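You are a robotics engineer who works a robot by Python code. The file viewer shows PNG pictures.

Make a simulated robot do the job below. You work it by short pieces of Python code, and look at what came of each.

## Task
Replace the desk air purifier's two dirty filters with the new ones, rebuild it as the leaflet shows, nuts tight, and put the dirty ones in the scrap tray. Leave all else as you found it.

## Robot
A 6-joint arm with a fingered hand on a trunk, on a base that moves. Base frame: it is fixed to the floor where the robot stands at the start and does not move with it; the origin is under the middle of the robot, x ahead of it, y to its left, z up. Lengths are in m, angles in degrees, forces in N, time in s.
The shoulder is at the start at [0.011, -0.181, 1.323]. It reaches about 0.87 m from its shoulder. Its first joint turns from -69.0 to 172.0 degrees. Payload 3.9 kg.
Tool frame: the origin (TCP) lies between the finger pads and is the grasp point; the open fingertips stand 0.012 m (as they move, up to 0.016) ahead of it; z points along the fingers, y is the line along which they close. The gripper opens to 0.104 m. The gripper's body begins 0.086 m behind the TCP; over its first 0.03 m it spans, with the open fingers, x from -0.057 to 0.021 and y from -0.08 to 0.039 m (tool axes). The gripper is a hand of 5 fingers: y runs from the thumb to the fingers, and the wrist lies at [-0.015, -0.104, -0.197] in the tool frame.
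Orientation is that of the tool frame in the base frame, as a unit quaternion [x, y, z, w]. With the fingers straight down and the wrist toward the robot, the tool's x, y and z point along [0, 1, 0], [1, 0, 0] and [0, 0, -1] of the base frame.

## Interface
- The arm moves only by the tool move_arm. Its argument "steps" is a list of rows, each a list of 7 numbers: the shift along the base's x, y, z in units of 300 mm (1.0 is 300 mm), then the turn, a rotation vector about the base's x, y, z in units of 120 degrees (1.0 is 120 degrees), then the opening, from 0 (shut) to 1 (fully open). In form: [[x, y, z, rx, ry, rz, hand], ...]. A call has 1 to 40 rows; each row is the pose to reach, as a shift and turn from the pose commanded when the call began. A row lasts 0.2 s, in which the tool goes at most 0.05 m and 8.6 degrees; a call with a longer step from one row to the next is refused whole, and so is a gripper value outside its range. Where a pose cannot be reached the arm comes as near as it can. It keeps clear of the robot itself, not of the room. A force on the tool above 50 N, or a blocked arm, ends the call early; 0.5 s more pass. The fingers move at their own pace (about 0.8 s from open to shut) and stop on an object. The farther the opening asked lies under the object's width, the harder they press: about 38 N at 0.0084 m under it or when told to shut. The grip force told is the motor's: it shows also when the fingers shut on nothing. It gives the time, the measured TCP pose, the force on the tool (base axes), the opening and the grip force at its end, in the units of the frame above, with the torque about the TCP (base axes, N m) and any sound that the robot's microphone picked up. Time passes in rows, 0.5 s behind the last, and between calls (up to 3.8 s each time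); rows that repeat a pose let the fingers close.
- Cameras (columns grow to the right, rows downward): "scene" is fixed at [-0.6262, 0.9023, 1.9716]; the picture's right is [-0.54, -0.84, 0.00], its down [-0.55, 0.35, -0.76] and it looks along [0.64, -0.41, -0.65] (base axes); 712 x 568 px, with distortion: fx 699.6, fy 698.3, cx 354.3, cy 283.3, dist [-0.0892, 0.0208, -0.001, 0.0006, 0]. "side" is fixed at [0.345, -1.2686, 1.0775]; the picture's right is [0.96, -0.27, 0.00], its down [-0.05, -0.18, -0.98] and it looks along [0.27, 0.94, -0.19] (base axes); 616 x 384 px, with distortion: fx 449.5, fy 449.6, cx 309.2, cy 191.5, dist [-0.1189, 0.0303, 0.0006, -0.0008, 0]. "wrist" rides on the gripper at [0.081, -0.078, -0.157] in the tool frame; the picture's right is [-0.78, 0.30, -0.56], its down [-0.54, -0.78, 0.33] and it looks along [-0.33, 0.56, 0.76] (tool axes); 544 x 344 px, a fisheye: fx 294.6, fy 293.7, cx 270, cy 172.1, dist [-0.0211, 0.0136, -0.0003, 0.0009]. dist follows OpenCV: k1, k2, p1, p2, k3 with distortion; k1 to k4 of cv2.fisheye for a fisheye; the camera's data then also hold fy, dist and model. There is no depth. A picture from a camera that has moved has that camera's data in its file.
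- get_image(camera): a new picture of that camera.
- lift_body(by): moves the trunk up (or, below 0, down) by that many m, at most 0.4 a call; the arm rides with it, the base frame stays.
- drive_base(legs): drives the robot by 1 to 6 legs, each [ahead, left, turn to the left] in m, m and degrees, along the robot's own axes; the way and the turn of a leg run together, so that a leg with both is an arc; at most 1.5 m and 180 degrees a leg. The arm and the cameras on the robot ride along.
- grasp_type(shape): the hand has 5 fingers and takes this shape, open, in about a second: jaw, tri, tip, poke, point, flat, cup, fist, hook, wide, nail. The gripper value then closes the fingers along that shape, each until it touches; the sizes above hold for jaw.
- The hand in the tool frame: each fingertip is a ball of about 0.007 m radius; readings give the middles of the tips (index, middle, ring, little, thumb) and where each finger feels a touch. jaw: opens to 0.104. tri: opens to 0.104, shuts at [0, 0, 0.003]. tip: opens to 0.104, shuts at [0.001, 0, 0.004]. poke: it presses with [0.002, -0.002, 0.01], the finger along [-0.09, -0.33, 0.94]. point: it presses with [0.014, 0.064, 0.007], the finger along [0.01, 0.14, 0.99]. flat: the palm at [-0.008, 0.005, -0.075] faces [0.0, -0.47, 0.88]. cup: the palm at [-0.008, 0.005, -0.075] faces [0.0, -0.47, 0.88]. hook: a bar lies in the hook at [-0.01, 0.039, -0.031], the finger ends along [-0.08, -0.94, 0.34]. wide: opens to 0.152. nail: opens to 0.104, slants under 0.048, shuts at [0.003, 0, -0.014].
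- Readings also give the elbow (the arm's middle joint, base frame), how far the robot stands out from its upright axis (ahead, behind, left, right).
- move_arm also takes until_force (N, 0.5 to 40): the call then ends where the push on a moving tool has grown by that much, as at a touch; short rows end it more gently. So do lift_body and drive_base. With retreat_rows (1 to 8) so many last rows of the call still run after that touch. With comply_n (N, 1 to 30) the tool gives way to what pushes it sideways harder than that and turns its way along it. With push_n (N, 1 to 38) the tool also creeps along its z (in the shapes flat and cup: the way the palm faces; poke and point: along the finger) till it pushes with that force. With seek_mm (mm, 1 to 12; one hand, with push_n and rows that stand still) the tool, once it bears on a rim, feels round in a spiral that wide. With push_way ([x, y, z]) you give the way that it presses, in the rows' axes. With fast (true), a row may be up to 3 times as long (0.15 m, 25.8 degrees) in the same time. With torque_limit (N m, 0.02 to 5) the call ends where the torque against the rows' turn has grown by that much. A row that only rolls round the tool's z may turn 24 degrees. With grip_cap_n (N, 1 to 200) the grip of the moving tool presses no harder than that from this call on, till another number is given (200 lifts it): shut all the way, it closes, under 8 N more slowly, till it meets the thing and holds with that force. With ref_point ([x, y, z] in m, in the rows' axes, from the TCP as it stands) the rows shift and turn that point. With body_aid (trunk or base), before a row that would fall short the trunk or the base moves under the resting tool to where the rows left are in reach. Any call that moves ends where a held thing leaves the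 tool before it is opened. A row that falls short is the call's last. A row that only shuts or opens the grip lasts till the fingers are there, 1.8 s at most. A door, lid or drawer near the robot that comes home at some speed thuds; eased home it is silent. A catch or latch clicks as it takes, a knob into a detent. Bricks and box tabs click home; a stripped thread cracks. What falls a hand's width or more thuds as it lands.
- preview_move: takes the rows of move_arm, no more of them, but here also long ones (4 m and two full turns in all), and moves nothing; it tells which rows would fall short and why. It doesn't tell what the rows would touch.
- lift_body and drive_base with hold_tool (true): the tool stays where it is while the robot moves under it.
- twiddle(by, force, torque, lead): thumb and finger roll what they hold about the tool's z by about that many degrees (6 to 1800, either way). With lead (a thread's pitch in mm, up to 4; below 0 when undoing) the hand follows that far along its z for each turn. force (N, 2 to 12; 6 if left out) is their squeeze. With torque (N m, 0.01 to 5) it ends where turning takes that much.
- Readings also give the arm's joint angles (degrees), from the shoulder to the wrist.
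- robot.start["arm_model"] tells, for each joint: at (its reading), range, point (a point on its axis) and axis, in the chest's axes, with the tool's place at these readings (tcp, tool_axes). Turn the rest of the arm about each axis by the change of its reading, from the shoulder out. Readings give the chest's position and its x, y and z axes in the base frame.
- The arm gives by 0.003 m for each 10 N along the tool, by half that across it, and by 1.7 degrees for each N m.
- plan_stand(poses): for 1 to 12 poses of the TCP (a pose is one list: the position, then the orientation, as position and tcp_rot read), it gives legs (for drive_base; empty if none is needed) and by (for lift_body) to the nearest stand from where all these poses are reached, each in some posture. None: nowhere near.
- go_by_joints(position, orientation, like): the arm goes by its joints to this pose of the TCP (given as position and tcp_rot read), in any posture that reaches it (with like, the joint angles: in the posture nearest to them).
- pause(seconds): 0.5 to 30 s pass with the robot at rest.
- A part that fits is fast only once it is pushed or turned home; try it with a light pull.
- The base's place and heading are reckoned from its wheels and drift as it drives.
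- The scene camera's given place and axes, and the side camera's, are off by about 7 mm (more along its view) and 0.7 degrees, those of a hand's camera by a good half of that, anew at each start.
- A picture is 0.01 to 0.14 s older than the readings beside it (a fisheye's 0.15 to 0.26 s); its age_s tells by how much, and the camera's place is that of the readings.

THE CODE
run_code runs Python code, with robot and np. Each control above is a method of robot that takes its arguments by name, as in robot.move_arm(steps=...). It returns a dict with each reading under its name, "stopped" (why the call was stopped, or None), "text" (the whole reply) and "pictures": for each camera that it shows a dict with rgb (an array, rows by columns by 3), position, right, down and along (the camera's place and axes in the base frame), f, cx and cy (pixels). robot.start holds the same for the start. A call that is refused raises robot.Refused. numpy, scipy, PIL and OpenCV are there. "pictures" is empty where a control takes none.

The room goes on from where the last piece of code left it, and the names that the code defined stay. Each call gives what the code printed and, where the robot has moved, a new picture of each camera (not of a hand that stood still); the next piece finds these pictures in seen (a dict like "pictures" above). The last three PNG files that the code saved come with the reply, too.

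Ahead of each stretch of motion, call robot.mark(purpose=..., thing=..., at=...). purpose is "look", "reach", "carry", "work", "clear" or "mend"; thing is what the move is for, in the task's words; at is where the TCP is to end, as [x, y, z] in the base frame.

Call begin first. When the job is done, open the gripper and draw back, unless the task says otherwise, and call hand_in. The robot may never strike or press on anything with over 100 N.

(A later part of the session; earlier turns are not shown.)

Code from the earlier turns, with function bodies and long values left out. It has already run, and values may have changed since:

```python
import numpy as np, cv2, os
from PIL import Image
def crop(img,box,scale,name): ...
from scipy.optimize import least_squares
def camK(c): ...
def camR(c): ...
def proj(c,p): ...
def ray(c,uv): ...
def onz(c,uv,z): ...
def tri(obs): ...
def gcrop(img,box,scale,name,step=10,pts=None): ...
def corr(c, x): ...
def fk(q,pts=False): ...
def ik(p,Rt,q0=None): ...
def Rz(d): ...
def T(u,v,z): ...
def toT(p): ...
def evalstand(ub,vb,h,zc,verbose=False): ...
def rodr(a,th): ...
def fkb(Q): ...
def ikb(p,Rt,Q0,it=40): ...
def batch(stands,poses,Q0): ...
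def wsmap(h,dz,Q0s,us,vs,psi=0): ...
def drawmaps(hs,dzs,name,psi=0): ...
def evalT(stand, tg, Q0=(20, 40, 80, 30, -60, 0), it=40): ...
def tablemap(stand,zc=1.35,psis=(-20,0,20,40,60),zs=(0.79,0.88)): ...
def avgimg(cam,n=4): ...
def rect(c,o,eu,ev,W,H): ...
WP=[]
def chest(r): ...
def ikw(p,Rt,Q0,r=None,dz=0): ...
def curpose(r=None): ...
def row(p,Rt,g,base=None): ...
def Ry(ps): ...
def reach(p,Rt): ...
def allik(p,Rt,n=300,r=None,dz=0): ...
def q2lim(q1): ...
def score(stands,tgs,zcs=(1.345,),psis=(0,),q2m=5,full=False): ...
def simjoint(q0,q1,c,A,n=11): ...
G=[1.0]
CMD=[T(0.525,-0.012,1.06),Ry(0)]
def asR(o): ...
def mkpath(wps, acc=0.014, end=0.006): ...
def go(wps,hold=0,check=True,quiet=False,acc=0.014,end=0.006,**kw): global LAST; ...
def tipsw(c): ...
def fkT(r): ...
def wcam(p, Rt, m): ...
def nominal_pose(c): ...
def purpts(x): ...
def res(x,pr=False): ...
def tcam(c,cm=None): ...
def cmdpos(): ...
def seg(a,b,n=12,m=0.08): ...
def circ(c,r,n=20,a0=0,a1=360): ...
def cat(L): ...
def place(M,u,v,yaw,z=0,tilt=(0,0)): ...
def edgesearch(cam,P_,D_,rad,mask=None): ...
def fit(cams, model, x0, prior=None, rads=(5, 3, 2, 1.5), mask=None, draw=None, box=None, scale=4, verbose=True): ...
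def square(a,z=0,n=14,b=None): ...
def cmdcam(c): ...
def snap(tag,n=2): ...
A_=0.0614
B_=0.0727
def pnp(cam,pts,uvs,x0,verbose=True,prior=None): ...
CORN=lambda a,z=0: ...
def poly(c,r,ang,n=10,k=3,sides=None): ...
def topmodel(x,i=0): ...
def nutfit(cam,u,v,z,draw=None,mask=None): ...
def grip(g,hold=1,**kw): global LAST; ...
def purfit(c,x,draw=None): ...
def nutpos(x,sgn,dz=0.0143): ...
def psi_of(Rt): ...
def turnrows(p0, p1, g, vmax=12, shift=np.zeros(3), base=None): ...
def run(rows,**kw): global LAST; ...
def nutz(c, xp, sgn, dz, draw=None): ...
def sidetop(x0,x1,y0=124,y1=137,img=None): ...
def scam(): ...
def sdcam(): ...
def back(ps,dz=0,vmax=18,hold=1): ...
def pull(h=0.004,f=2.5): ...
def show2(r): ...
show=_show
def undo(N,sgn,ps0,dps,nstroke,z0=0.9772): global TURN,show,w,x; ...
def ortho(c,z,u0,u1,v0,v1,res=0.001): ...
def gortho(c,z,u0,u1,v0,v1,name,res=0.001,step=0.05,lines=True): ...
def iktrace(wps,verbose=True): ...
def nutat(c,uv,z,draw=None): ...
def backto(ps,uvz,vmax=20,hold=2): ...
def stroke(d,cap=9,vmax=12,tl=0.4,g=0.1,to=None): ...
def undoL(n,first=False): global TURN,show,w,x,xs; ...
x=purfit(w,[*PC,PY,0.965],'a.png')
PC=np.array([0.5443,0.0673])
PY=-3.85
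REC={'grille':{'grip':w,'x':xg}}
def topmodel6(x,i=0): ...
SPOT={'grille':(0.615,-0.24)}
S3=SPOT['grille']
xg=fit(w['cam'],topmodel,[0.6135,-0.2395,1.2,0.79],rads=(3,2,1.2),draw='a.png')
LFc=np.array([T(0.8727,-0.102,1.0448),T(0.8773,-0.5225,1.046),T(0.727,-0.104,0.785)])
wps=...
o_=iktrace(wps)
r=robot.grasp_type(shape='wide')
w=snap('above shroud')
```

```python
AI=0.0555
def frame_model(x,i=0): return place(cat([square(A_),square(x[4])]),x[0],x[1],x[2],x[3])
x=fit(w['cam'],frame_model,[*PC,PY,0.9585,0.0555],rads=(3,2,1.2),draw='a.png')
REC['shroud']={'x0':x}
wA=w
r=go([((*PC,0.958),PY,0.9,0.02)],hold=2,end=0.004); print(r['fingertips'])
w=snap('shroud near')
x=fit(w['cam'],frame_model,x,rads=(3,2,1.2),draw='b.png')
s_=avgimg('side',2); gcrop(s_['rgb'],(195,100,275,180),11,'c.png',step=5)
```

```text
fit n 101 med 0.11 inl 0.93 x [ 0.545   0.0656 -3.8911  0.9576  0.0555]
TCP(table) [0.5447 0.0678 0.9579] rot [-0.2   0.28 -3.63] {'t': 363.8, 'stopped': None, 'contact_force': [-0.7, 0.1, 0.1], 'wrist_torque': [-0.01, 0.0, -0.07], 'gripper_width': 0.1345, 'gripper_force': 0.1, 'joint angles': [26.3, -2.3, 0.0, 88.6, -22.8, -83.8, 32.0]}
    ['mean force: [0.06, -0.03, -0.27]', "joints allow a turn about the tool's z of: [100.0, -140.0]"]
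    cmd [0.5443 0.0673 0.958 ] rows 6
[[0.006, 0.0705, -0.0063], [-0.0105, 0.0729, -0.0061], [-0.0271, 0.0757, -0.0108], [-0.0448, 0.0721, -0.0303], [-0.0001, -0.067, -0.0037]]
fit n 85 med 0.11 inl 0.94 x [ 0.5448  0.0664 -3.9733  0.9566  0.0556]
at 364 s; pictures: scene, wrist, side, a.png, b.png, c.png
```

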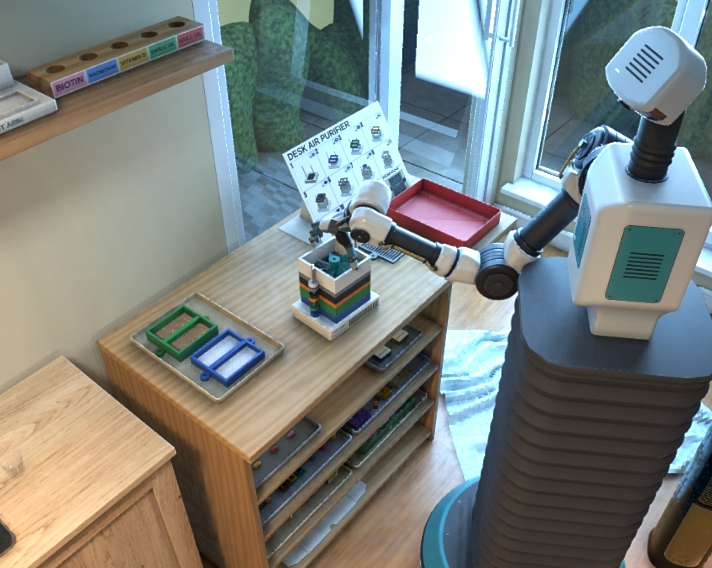

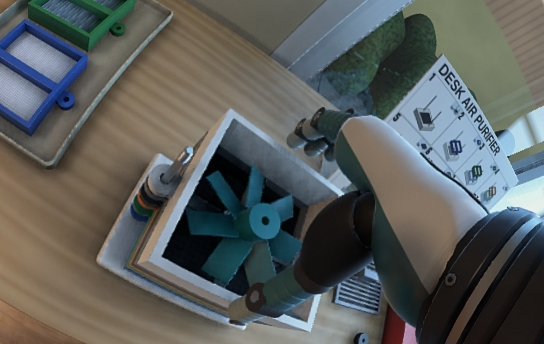

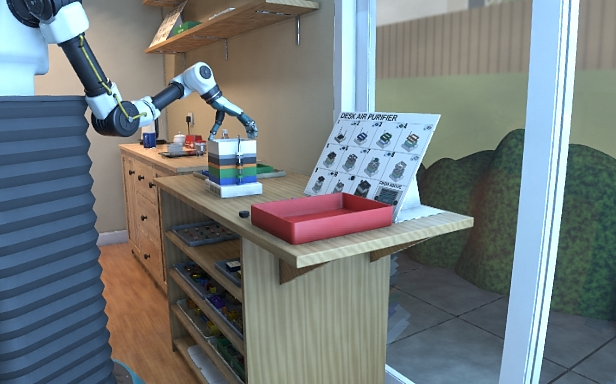

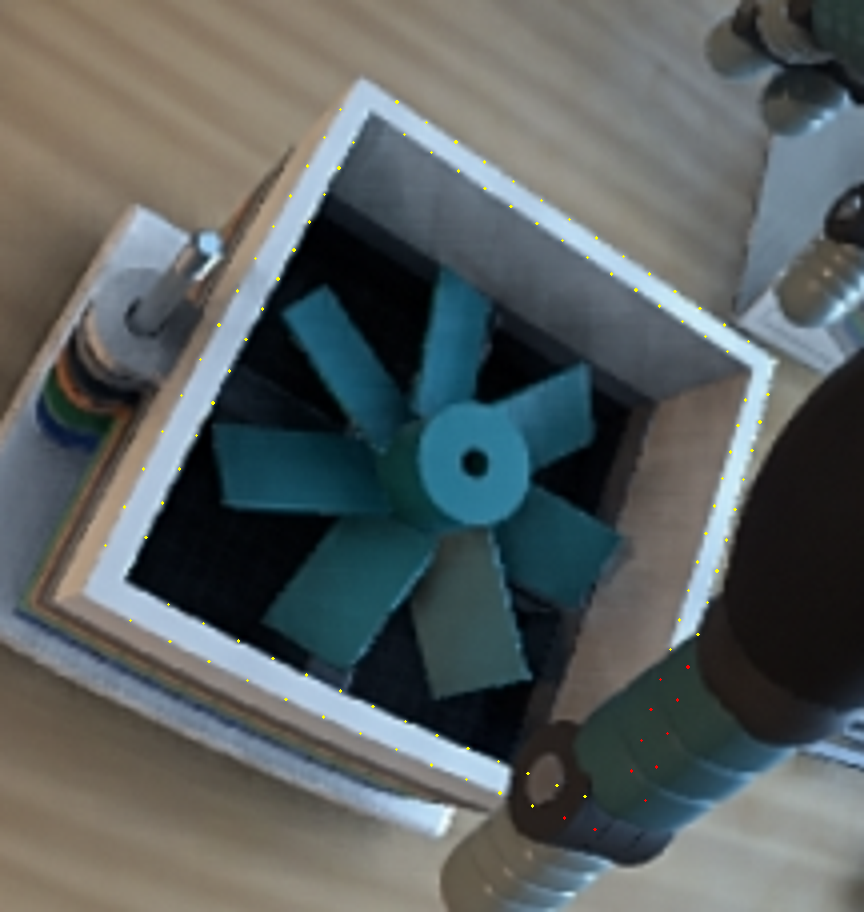

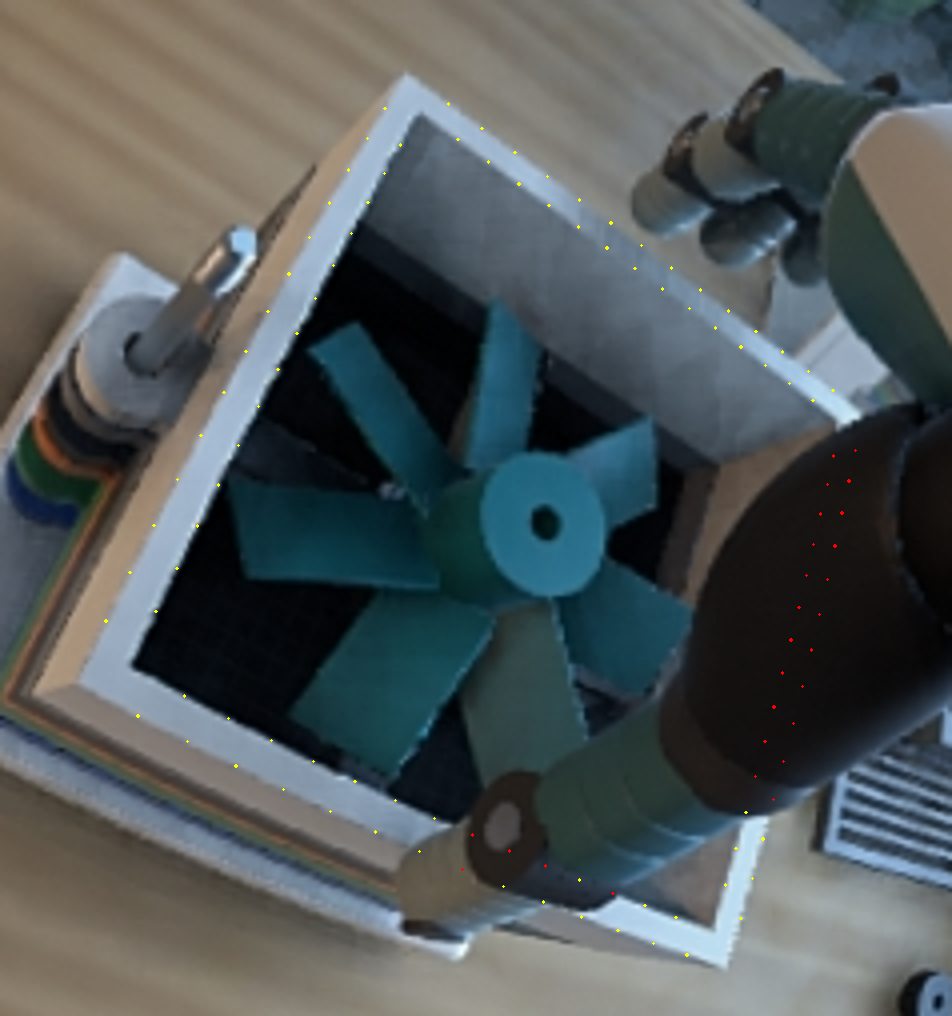

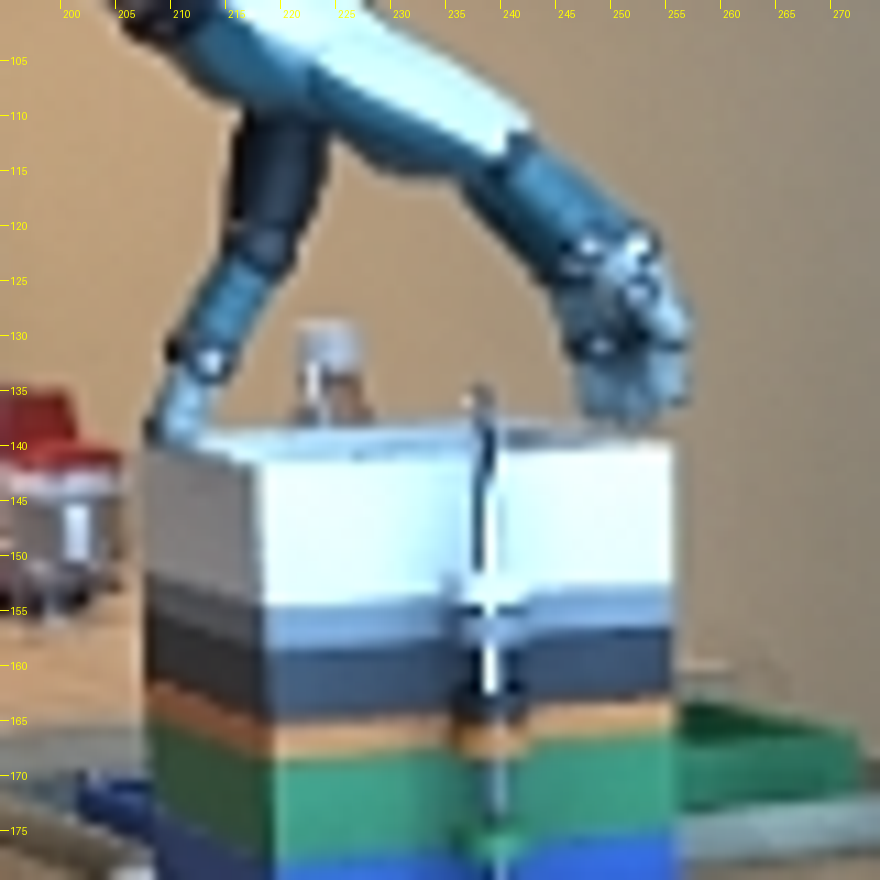

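```python
GC=np.array([0.5435,0.0668])
r=go([((*GC,0.957),PY,0.99,0.01,0.0),((*GC,0.943),PY,0.99,0.006)],end=0.004,until_force=3)
print(r['fingertips'])
r=grip(0.6,hold=3,grip_cap_n=12)
w=snap('shroud gripped'); x=fit(w['cam'],frame_model,x,rads=(3,2,1.2),draw='b.png'); REC['shroud']['grip']=w; REC['shroud']['x']=x
s_=avgimg('side',2); gcrop(s_['rgb'],(195,100,275,180),11,'c.png',step=5)
```

```text
TCP(table) [0.5427 0.0665 0.9424] rot [-0.11  0.35 -3.63] {'t': 364.8, 'stopped': None, 'contact_force': [-0.6, -0.2, -0.1], 'wrist_torque': [0.01, 0.0, 0.02], 'gripper_width': 0.15, 'gripper_force': 0.0, 'joint angles': [25.2, -2.3, 0.0, 87.1, -22.9, -81.5, 32.9]}
    ["joints allow a turn about the tool's z of: [100.0, -140.0]"]
    cmd [0.5435 0.0668 0.943 ] rows 3
[[0.0067, 0.0822, -0.0133], [-0.011, 0.0821, -0.0126], [-0.0279, 0.0834, -0.0165], [-0.0451, 0.0751, -0.0347], [-0.0001, -0.0832, -0.0147]]
TCP(table) [0.5448 0.0658 0.9453] rot [ 0.09  0.07 -3.47] {'t': 366.6, 'stopped': None, 'contact_force': [4.3, 0.6, 3.0], 'wrist_torque': [0.09, -0.02, 0.16], 'gripper_width': 0.1187, 'gripper_force': 11.9, 'joint angles': [25.3, -2.2, 0.0, 87.5, -22.8, -81.3, 32.7]}
    ['mean force: [2.92, 0.61, 1.17]', 'touch: [[0.0063, 0.0612, -0.0079], [-0.0106, 0.0613, -0.0002], [-0.0282, 0.0612, -0.0058], -, [-0.0001, -0.0634, -0.0089]]', "joints allow a turn about the tool's z of: [100.0, -140.0]"]
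   tips [[0.0068, 0.0673, -0.002], [-0.0111, 0.0665, 0.0004], [-0.0282, 0.0656, -0.0036], [-0.0431, 0.0569, -0.0189], [-0.0007, -0.0686, -0.0042]]
fit n 67 med 0.13 inl 0.84 x [ 0.5475  0.0658 -3.719   0.9544  0.0557]
at 367 s; pictures: scene, wrist, side, b.png, c.png
```

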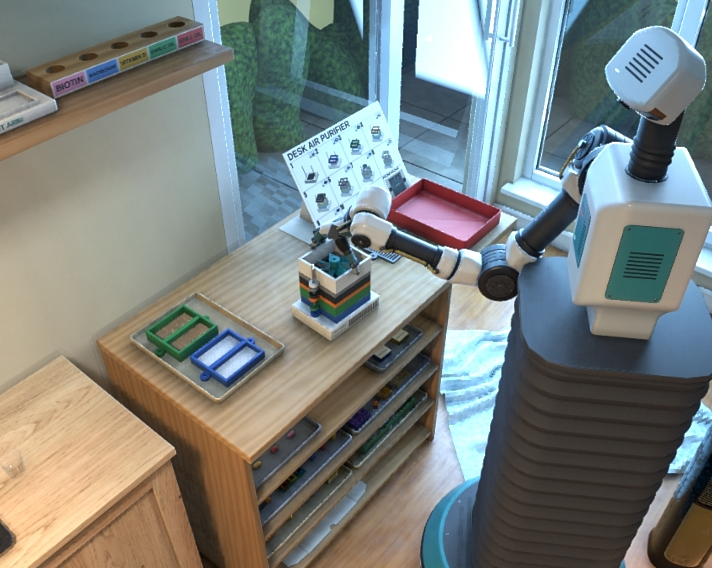

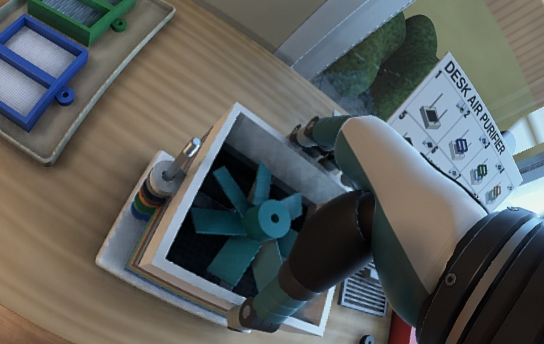

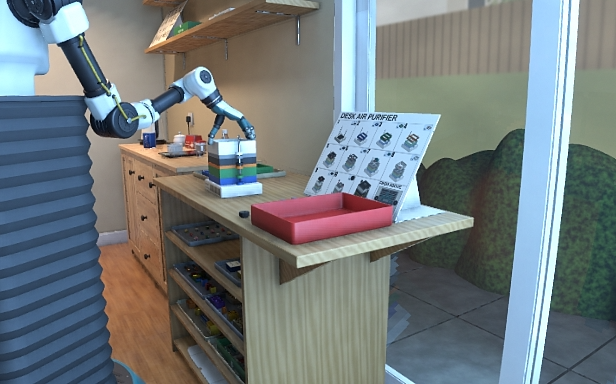

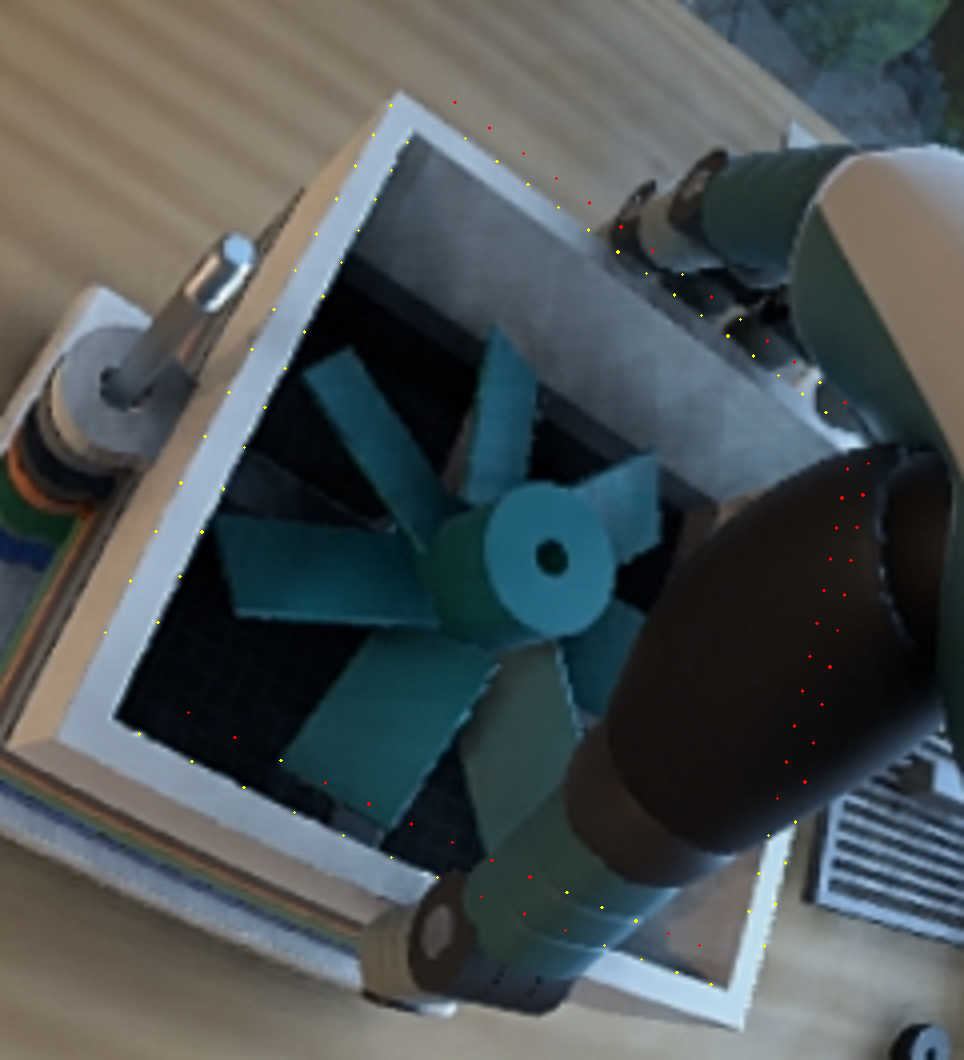

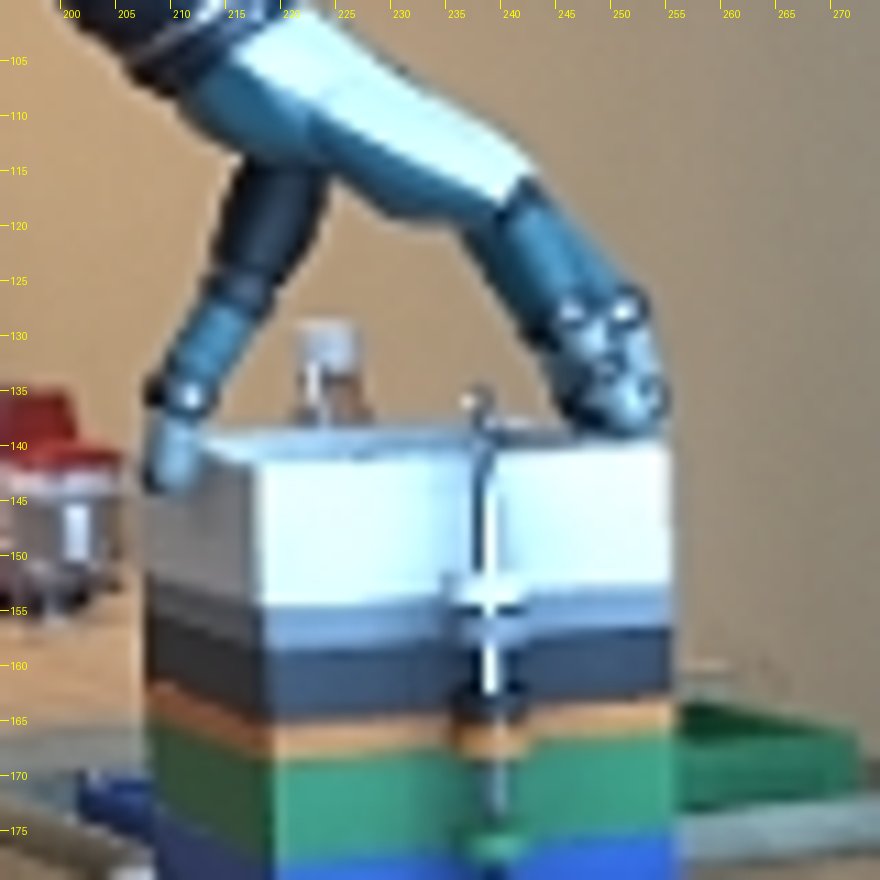

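```python
robot.mark(purpose="carry",thing="white shroud",at=list(T(*S3,0.825)))
GC=np.array([0.545,0.0668])
r=go([((*GC,0.947),PY,0.6,0.004,0.002),((*GC,1.018),PY,0.6,0.005)],until_force=7,hold=1); print(r['fingertips'])
w=snap('shroud lifted')
gcrop(w['rgb'],(100,80,360,344),4.2,'a.png')
s_=avgimg('side',2); gcrop(s_['rgb'],(195,90,275,180),11,'c.png',step=5)
```

```text
TCP(table) [0.5466 0.066  1.0175] rot [-0.11  0.35 -3.7 ] {'t': 370.3, 'stopped': None, 'contact_force': [-0.5, -0.1, -1.7], 'wrist_torque': [-0.02, 0.0, -0.02], 'gripper_width': 0.1173, 'gripper_force': 12.5, 'joint angles': [31.3, -2.3, 0.0, 92.9, -22.7, -92.5, 28.5]}
    ['touch: [[0.006, 0.0602, -0.0073], [-0.0108, 0.0589, 0.0009], [-0.0276, 0.059, -0.0037], -, [0.0016, -0.065, -0.0084]]', "joints allow a turn about the tool's z of: [70.0, -120.0]"]
    cmd [0.545  0.0668 1.018 ] rows 17
[[0.0051, 0.0659, -0.0006], [-0.011, 0.0642, 0.0011], [-0.0287, 0.0635, -0.0028], [-0.0431, 0.0569, -0.0189], [0.0011, -0.0699, -0.0044]]
at 370 s; pictures: scene, wrist, side, a.png, c.png
```

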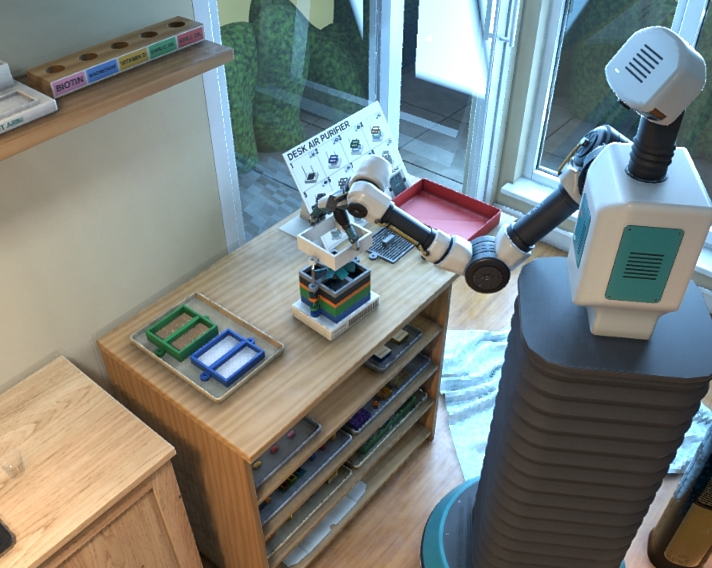

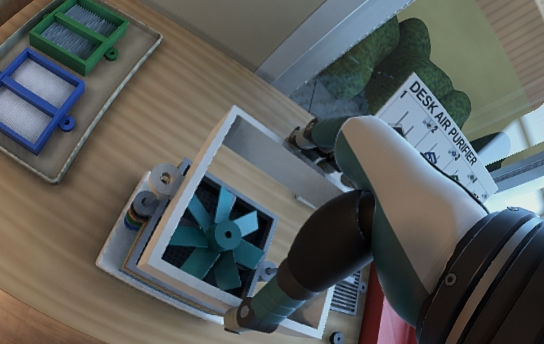

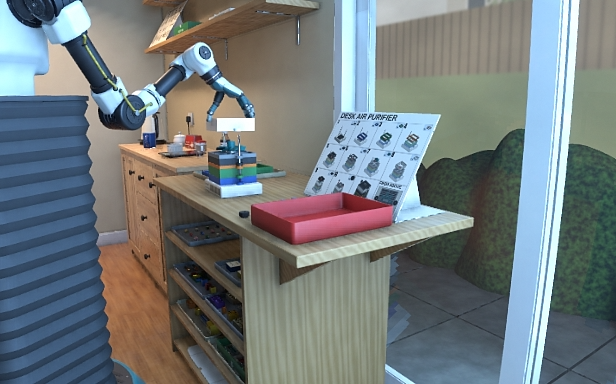

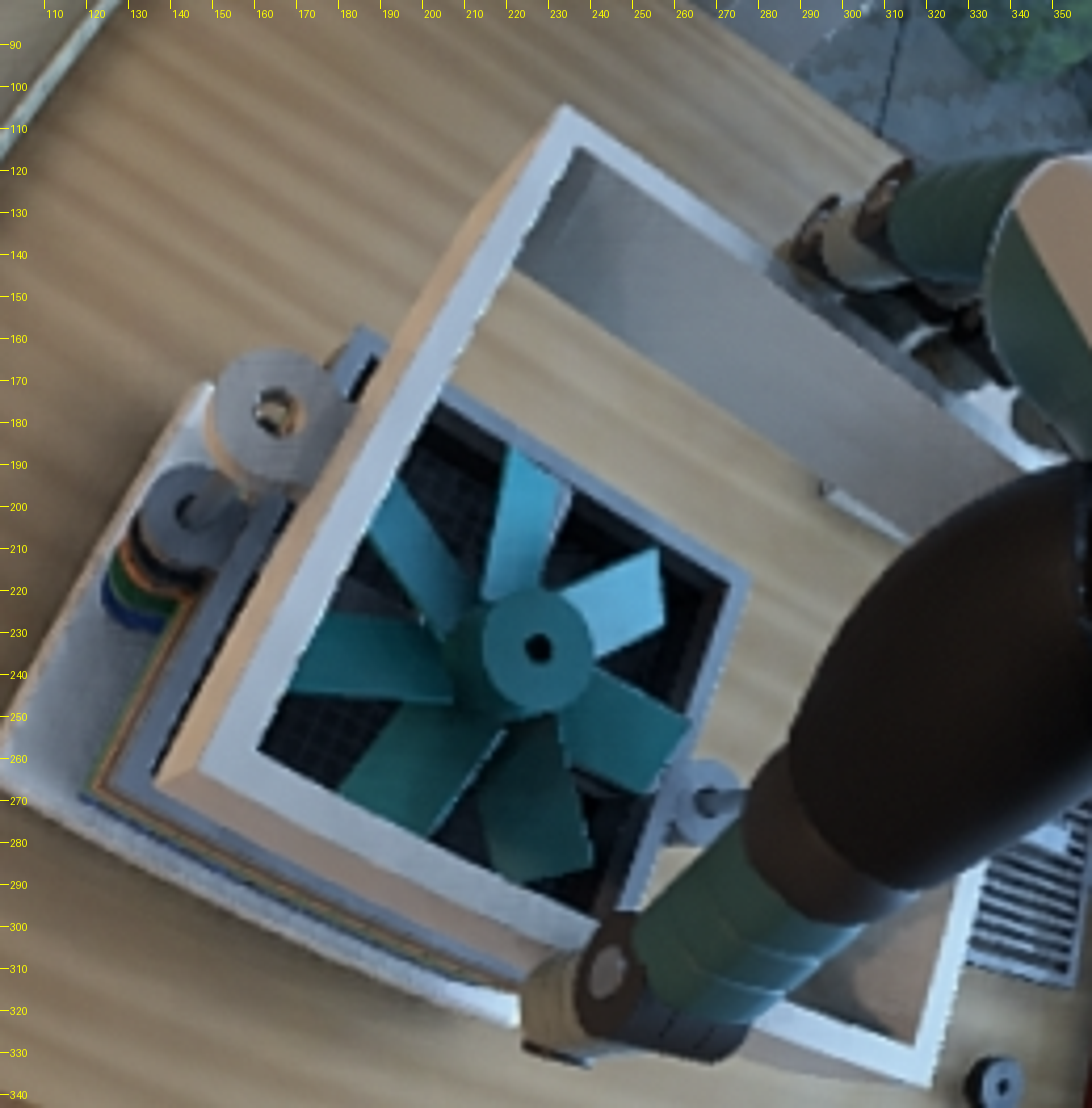

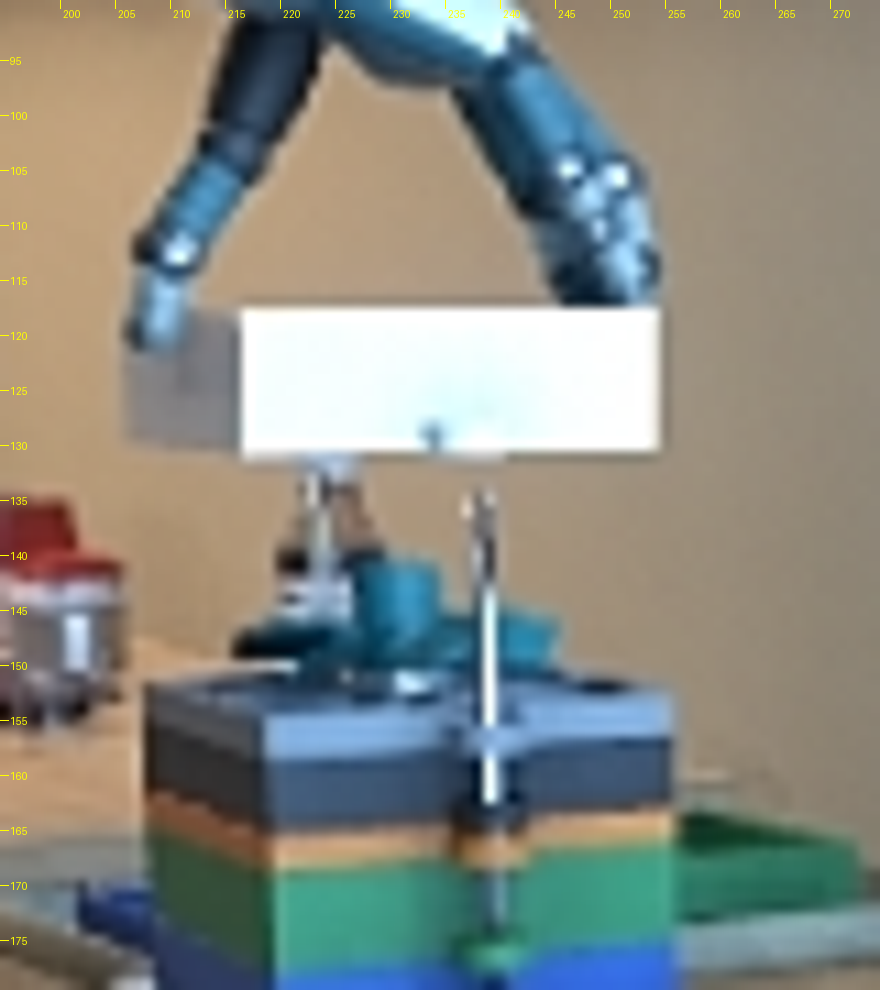

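```python
def pnp6(cam,pts,uvs,x0,prior):
    pts=np.array(pts,float); x0=np.array(x0,float)
    def rs(x): return np.r_[(proj(cam,place((pts,pts),*x[:4],x[4:6])[0])-np.array(uvs)).ravel(),0.5*(x-x0)/np.array(prior)]
    o=least_squares(rs,x0,x_scale='jac'); print('pnp6',o.x.round(4),'res',np.abs(o.fun[:-6]).max().round(2)); return o.x
def handmask(c,extra=()):
    # static outline of the hand's body in the wrist picture
    m=np.zeros(c['rgb'].shape[:2],np.uint8)
    cv2.fillPoly(m,[np.array([(544,200),(490,205),(400,125),(360,110),(335,116),(328,150),(335,183),(300,215),(280,255),(282,285),(305,296),(340,280),(374,262),(385,310),(415,344),(544,344)],np.int32)],1)
    for pl in extra: cv2.fillPoly(m,[np.array(pl,np.int32)],1)
    return lambda uv: m[np.clip(uv[:,1].round().astype(int),0,343),np.clip(uv[:,0].round().astype(int),0,543)]==0
WIDEMASK=handmask(w,[[(290,255),(305,296),(278,335),(235,336),(220,328),(222,305),(245,293)],[(340,112),(310,114),(282,135),(283,148),(335,195)]])
NARROWMASK=handmask(w,[[(290,232),(262,224),(242,232),(240,262),(255,280),(290,290)],[(340,112),(300,126),(255,172),(250,205),(285,222),(335,195)]])
HS=0.042
def shroud_model(x,i=0):
    H=x[6]
    return place(cat([square(A_),square(0.0555),seg((A_,A_,-H),(0.02,A_,-H),6),seg((-0.02,A_,-H),(-A_,A_,-H),6),seg((-A_,A_,-H),(-A_,0,-H),8),seg((0.0555,0.02,-H),(0.0555,-0.05,-H),8),
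        circ((0,B_,-H+x[7]),x[8],12,-20,200),circ((0,B_,-H+x[7]),0.0042,8)]),x[0],x[1],x[2],x[3],x[4:6])
x6=pnp6(w['cam'],[(A_,A_,0),(-A_,A_,0),(-A_,-A_,0),(-A_,A_,-HS),(0,B_,-HS+0.007)],[(233.8,104),(146.7,262.7),(320.8,338),(136,266),(165.5,177.3)],[0.543,0.067,-3.8,1.03,0,0],[.02,.02,10,.02,5,5])
xf=fit(w['cam'],shroud_model,list(x6)+[HS,0.007,0.0125],rads=(2,1.5,1.2),prior=[.01,.01,5,.01,3,3,.005,.003,.003],mask=WIDEMASK,draw='a.png')
print('rel',xf[:2]-toT(CMD[0])[:2],xf[2]-PY,xf[3]-toT(CMD[0])[2])
```

```text
pnp6 [ 0.5423  0.0671 -4.4805  1.0284 -1.1117  0.6314] res 1.16
fit n 109 med 0.2 inl 0.92 x [ 0.5416  0.0673 -4.7187  1.0289 -1.0989  1.3399  0.0386  0.0052  0.0122]
rel [-0.0034  0.0005] -0.8687053887338583 0.010885400591679861
at 370 s; pictures: a.png
```

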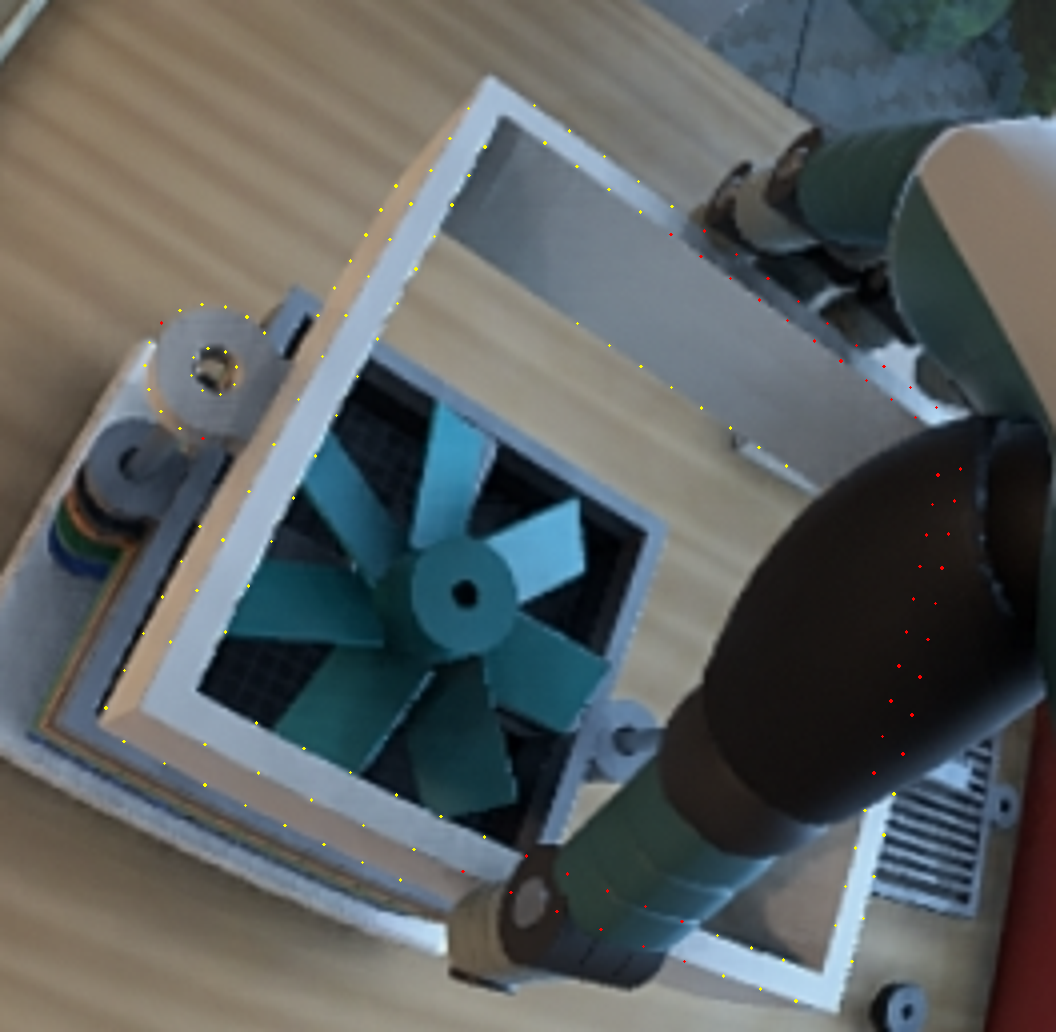

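```python
S4=(0.6168,-0.2397)
wps=[((0.55,0.03,1.026),PY,0.6,0.04,0.02),((0.585,-0.15,1.022),-1,0.6,0.047,0.05),((*S4,0.90),2,0.6,0.047,0.04),((*S4,0.83),2,0.6,0.03)]
o_=iktrace(wps); assert o_[:,1].min()>0.03
r=go(wps)
r=go([((*S4,0.808),2,0.6,0.003)],until_force=3.5)
REC['shroud']['down']=(toT(CMD[0]),2)
```

```text
ik: rows 12 max err 0.0000 min s 0.073 max dq 11 q2 0..48
TCP(table) [ 0.6168 -0.241   0.8295] rot [-0.27  0.37  2.19] {'t': 373.2, 'stopped': None, 'contact_force': [0.3, -0.2, -0.9], 'wrist_torque': [0.02, 0.01, 0.05], 'gripper_width': 0.118, 'gripper_force': 12.5, 'joint angles': [10.2, 38.6, 0.0, 69.2, 24.4, -49.0, 22.5]}
    ['touch: [[0.0068, 0.06, -0.006], [-0.0099, 0.0592, 0.0011], [-0.0281, 0.0586, -0.0038], -, [0.0013, -0.0632, -0.0088]]', "joints allow a turn about the tool's z of: [80.0, -50.0]"]
    cmd [ 0.6168 -0.2397  0.83  ] rows 12
TCP(table) [ 0.618  -0.2402  0.8208] rot [-0.09 -0.07  2.1 ] {'t': 374.9, 'stopped': "stopped in row 6: the force on the tool changed by as much as was asked; the commanded pose now lies on the row's line, as far along as the tool got", 'contact_force': [-1.5, -0.4, 1.6], 'wrist_torque': [0.09, -0.09, 0.02], 'gripper_width': 0.1174, 'gripper_force': 12.1, 'joint angles': [10.3, 37.9, 0.0, 67.7, 24.2, -47.2, 22.0]}
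    ['touch: [[0.0066, 0.0587, -0.0074], [-0.0116, 0.0592, 0.001], [-0.0284, 0.0594, -0.0038], -, [0.0006, -0.065, -0.0083]]', "joints allow a turn about the tool's z of: [80.0, -50.0]", "stopped in row 6: the force on the tool changed by as much as was asked; the commanded pose now lies on the row's line, as far along as the tool got"]
    cmd [ 0.6169 -0.2395  0.8211] rows 8
at 375 s; pictures: scene, wrist, side
```

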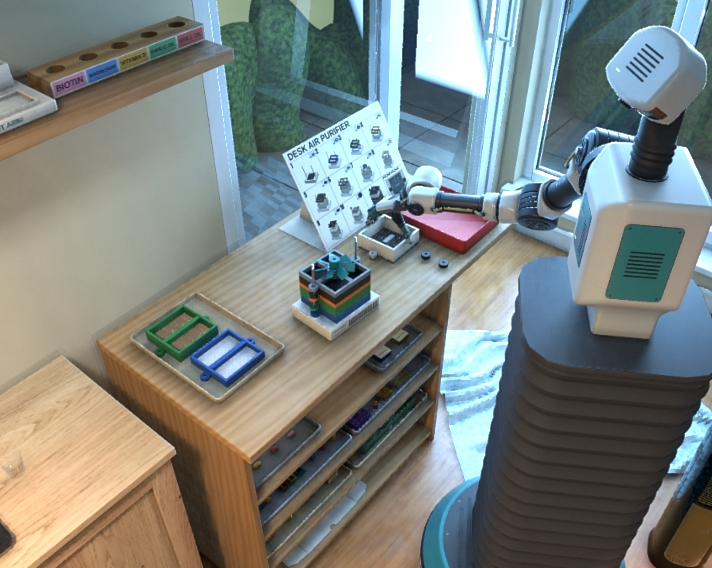

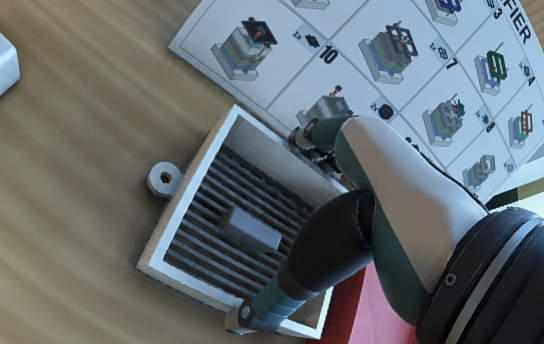

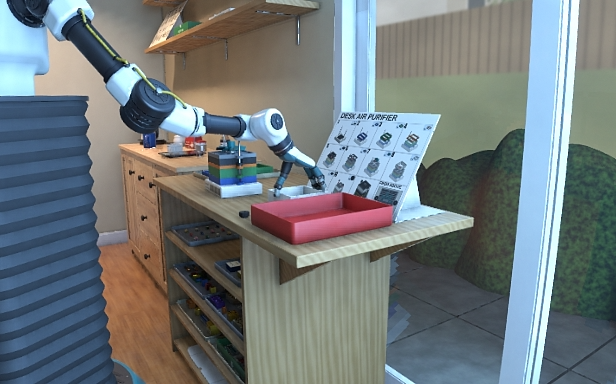

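```python
def byTag(t): return [c for c in WP if c['tag']==t][-1]
cs=[byTag(t)['cam'] for t in ('above shroud','shroud near','shroud lifted')]
p,e=tri([(cs[0],(234.8,230.7)),(cs[2],(227.7,233.7))])
def hub(x,i=0): return place(cat([circ((0,0,0),x[3],20),circ((0,0,0),x[4],8)]),x[0],x[1],0,x[2])
p0=toT(onz(cs[0],(234.8,230.7),0.953)[0]); print(p0,toT(p))
for c in cs: fit(c,hub,[p0[0],p0[1],0.953,0.012,0.003],rads=(2.5,1.5,1.2),prior=[.01,.01,.0001,.003,.001],draw='a.png',scale=10)
xh=fit(cs,hub,[p0[0],p0[1],0.953,0.012,0.003],rads=(2.5,1.5,1.2),prior=[.01,.01,.01,.003,.001])
robot.mark(purpose="clear",thing="white shroud",at=list(T(*S4,0.86)))
r=grip(1.0)
w=snap('shroud down'); xd=fit(w['cam'],frame_model,[0.6135,-0.2395,1.2,0.831,0.0555],rads=(2,1.5,1.2),mask=WIDEMASK,draw='b.png'); REC['shroud']['xdown']=xd
FC=np.array([0.5447,0.0665])
robot.mark(purpose="reach",thing="fan",at=list(T(*FC,0.95)))
wps=[((*S4,0.865),2,1.0,0.03,0.02),((0.59,-0.17,0.95),5,0.9,0.047,0.05),((0.56,-0.08,1.02),12,0.8,0.047,0.05),((0.546,0.04,1.015),20,0.7,0.045,0.025),((*FC,1.0),20,0.7,0.02)]
o_=iktrace(wps); assert o_[:,1].min()>0.03
r=go(wps,end=0.004)
r=robot.grasp_type(shape='tri'); LAST=r; G[0]=1.0; show(r)
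w=snap('above fan')
xh2=fit(w['cam'],hub,xh,rads=(2.5,1.5,1.2),prior=[.01,.01,.0001,.003,.001],draw='a.png',scale=10)
gcrop(w['rgb'],(100,100,360,344),4.2,'c.png')
```

```text
[0.5459 0.0671 0.953 ] [0.5501 0.0622 0.9414]
fit n 28 med 0.11 inl 0.96 x [0.5456 0.0664 0.953  0.0129 0.0029]
fit n 28 med 0.07 inl 1.0 x [0.545  0.0677 0.953  0.0129 0.003 ]
fit n 28 med 0.13 inl 0.93 x [0.5456 0.0664 0.953  0.0129 0.0029]
fit n 84 med 0.18 inl 0.96 x [0.5486 0.0633 0.945  0.0134 0.0031]
TCP(table) [ 0.6179 -0.2401  0.8206] rot [-0.14  0.18  2.19] {'t': 376.2, 'stopped': None, 'contact_force': [-0.4, 0.4, -0.1], 'wrist_torque': [-0.02, 0.02, -0.01], 'gripper_width': 0.1513, 'gripper_force': 0.0, 'joint angles': [10.5, 37.9, 0.0, 67.5, 24.2, -47.5, 21.9]}
    ['mean force: [-0.21, 0.2, 0.33]', "joints allow a turn about the tool's z of: [80.0, -50.0]"]
   tips [[0.0066, 0.0826, -0.0141], [-0.0116, 0.083, -0.0132], [-0.0285, 0.0836, -0.0164], [-0.0447, 0.0754, -0.0363], [-0.0004, -0.0837, -0.0161]]
fit n 62 med 0.1 inl 0.98 x [ 0.6133 -0.2403  1.6486  0.8311  0.0556]
ik: rows 12 max err 0.0000 min s 0.081 max dq 9 q2 4..44
TCP(table) [0.5441 0.0658 1.0005] rot [-0.36  0.3  19.83] {'t': 379.1, 'stopped': None, 'contact_force': [0.9, -1.1, 0.0], 'wrist_torque': [-0.02, -0.01, -0.03], 'gripper_width': 0.1078, 'gripper_force': 0.1, 'joint angles': [27.6, 3.9, 0.0, 97.8, -3.5, -89.2, 10.1]}
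    ["joints allow a turn about the tool's z of: [100.0, -100.0]"]
    cmd [0.5447 0.0665 1.    ] rows 12
TCP(table) [0.5439 0.0656 1.0004] rot [-0.36  0.3  19.83] {'t': 380.0, 'stopped': None, 'contact_force': [1.0, 0.0, -0.4], 'wrist_torque': [-0.01, -0.02, -0.02], 'gripper_width': 0.0976, 'gripper_force': 0.0, 'joint angles': [27.6, 4.0, 0.0, 97.8, -3.5, -89.2, 10.1]}
fit n 27 med 0.18 inl 0.96 x [0.5502 0.0656 0.945  0.0134 0.003 ]
at 380 s; pictures: scene, wrist, side, b.png, a.png, c.png
```

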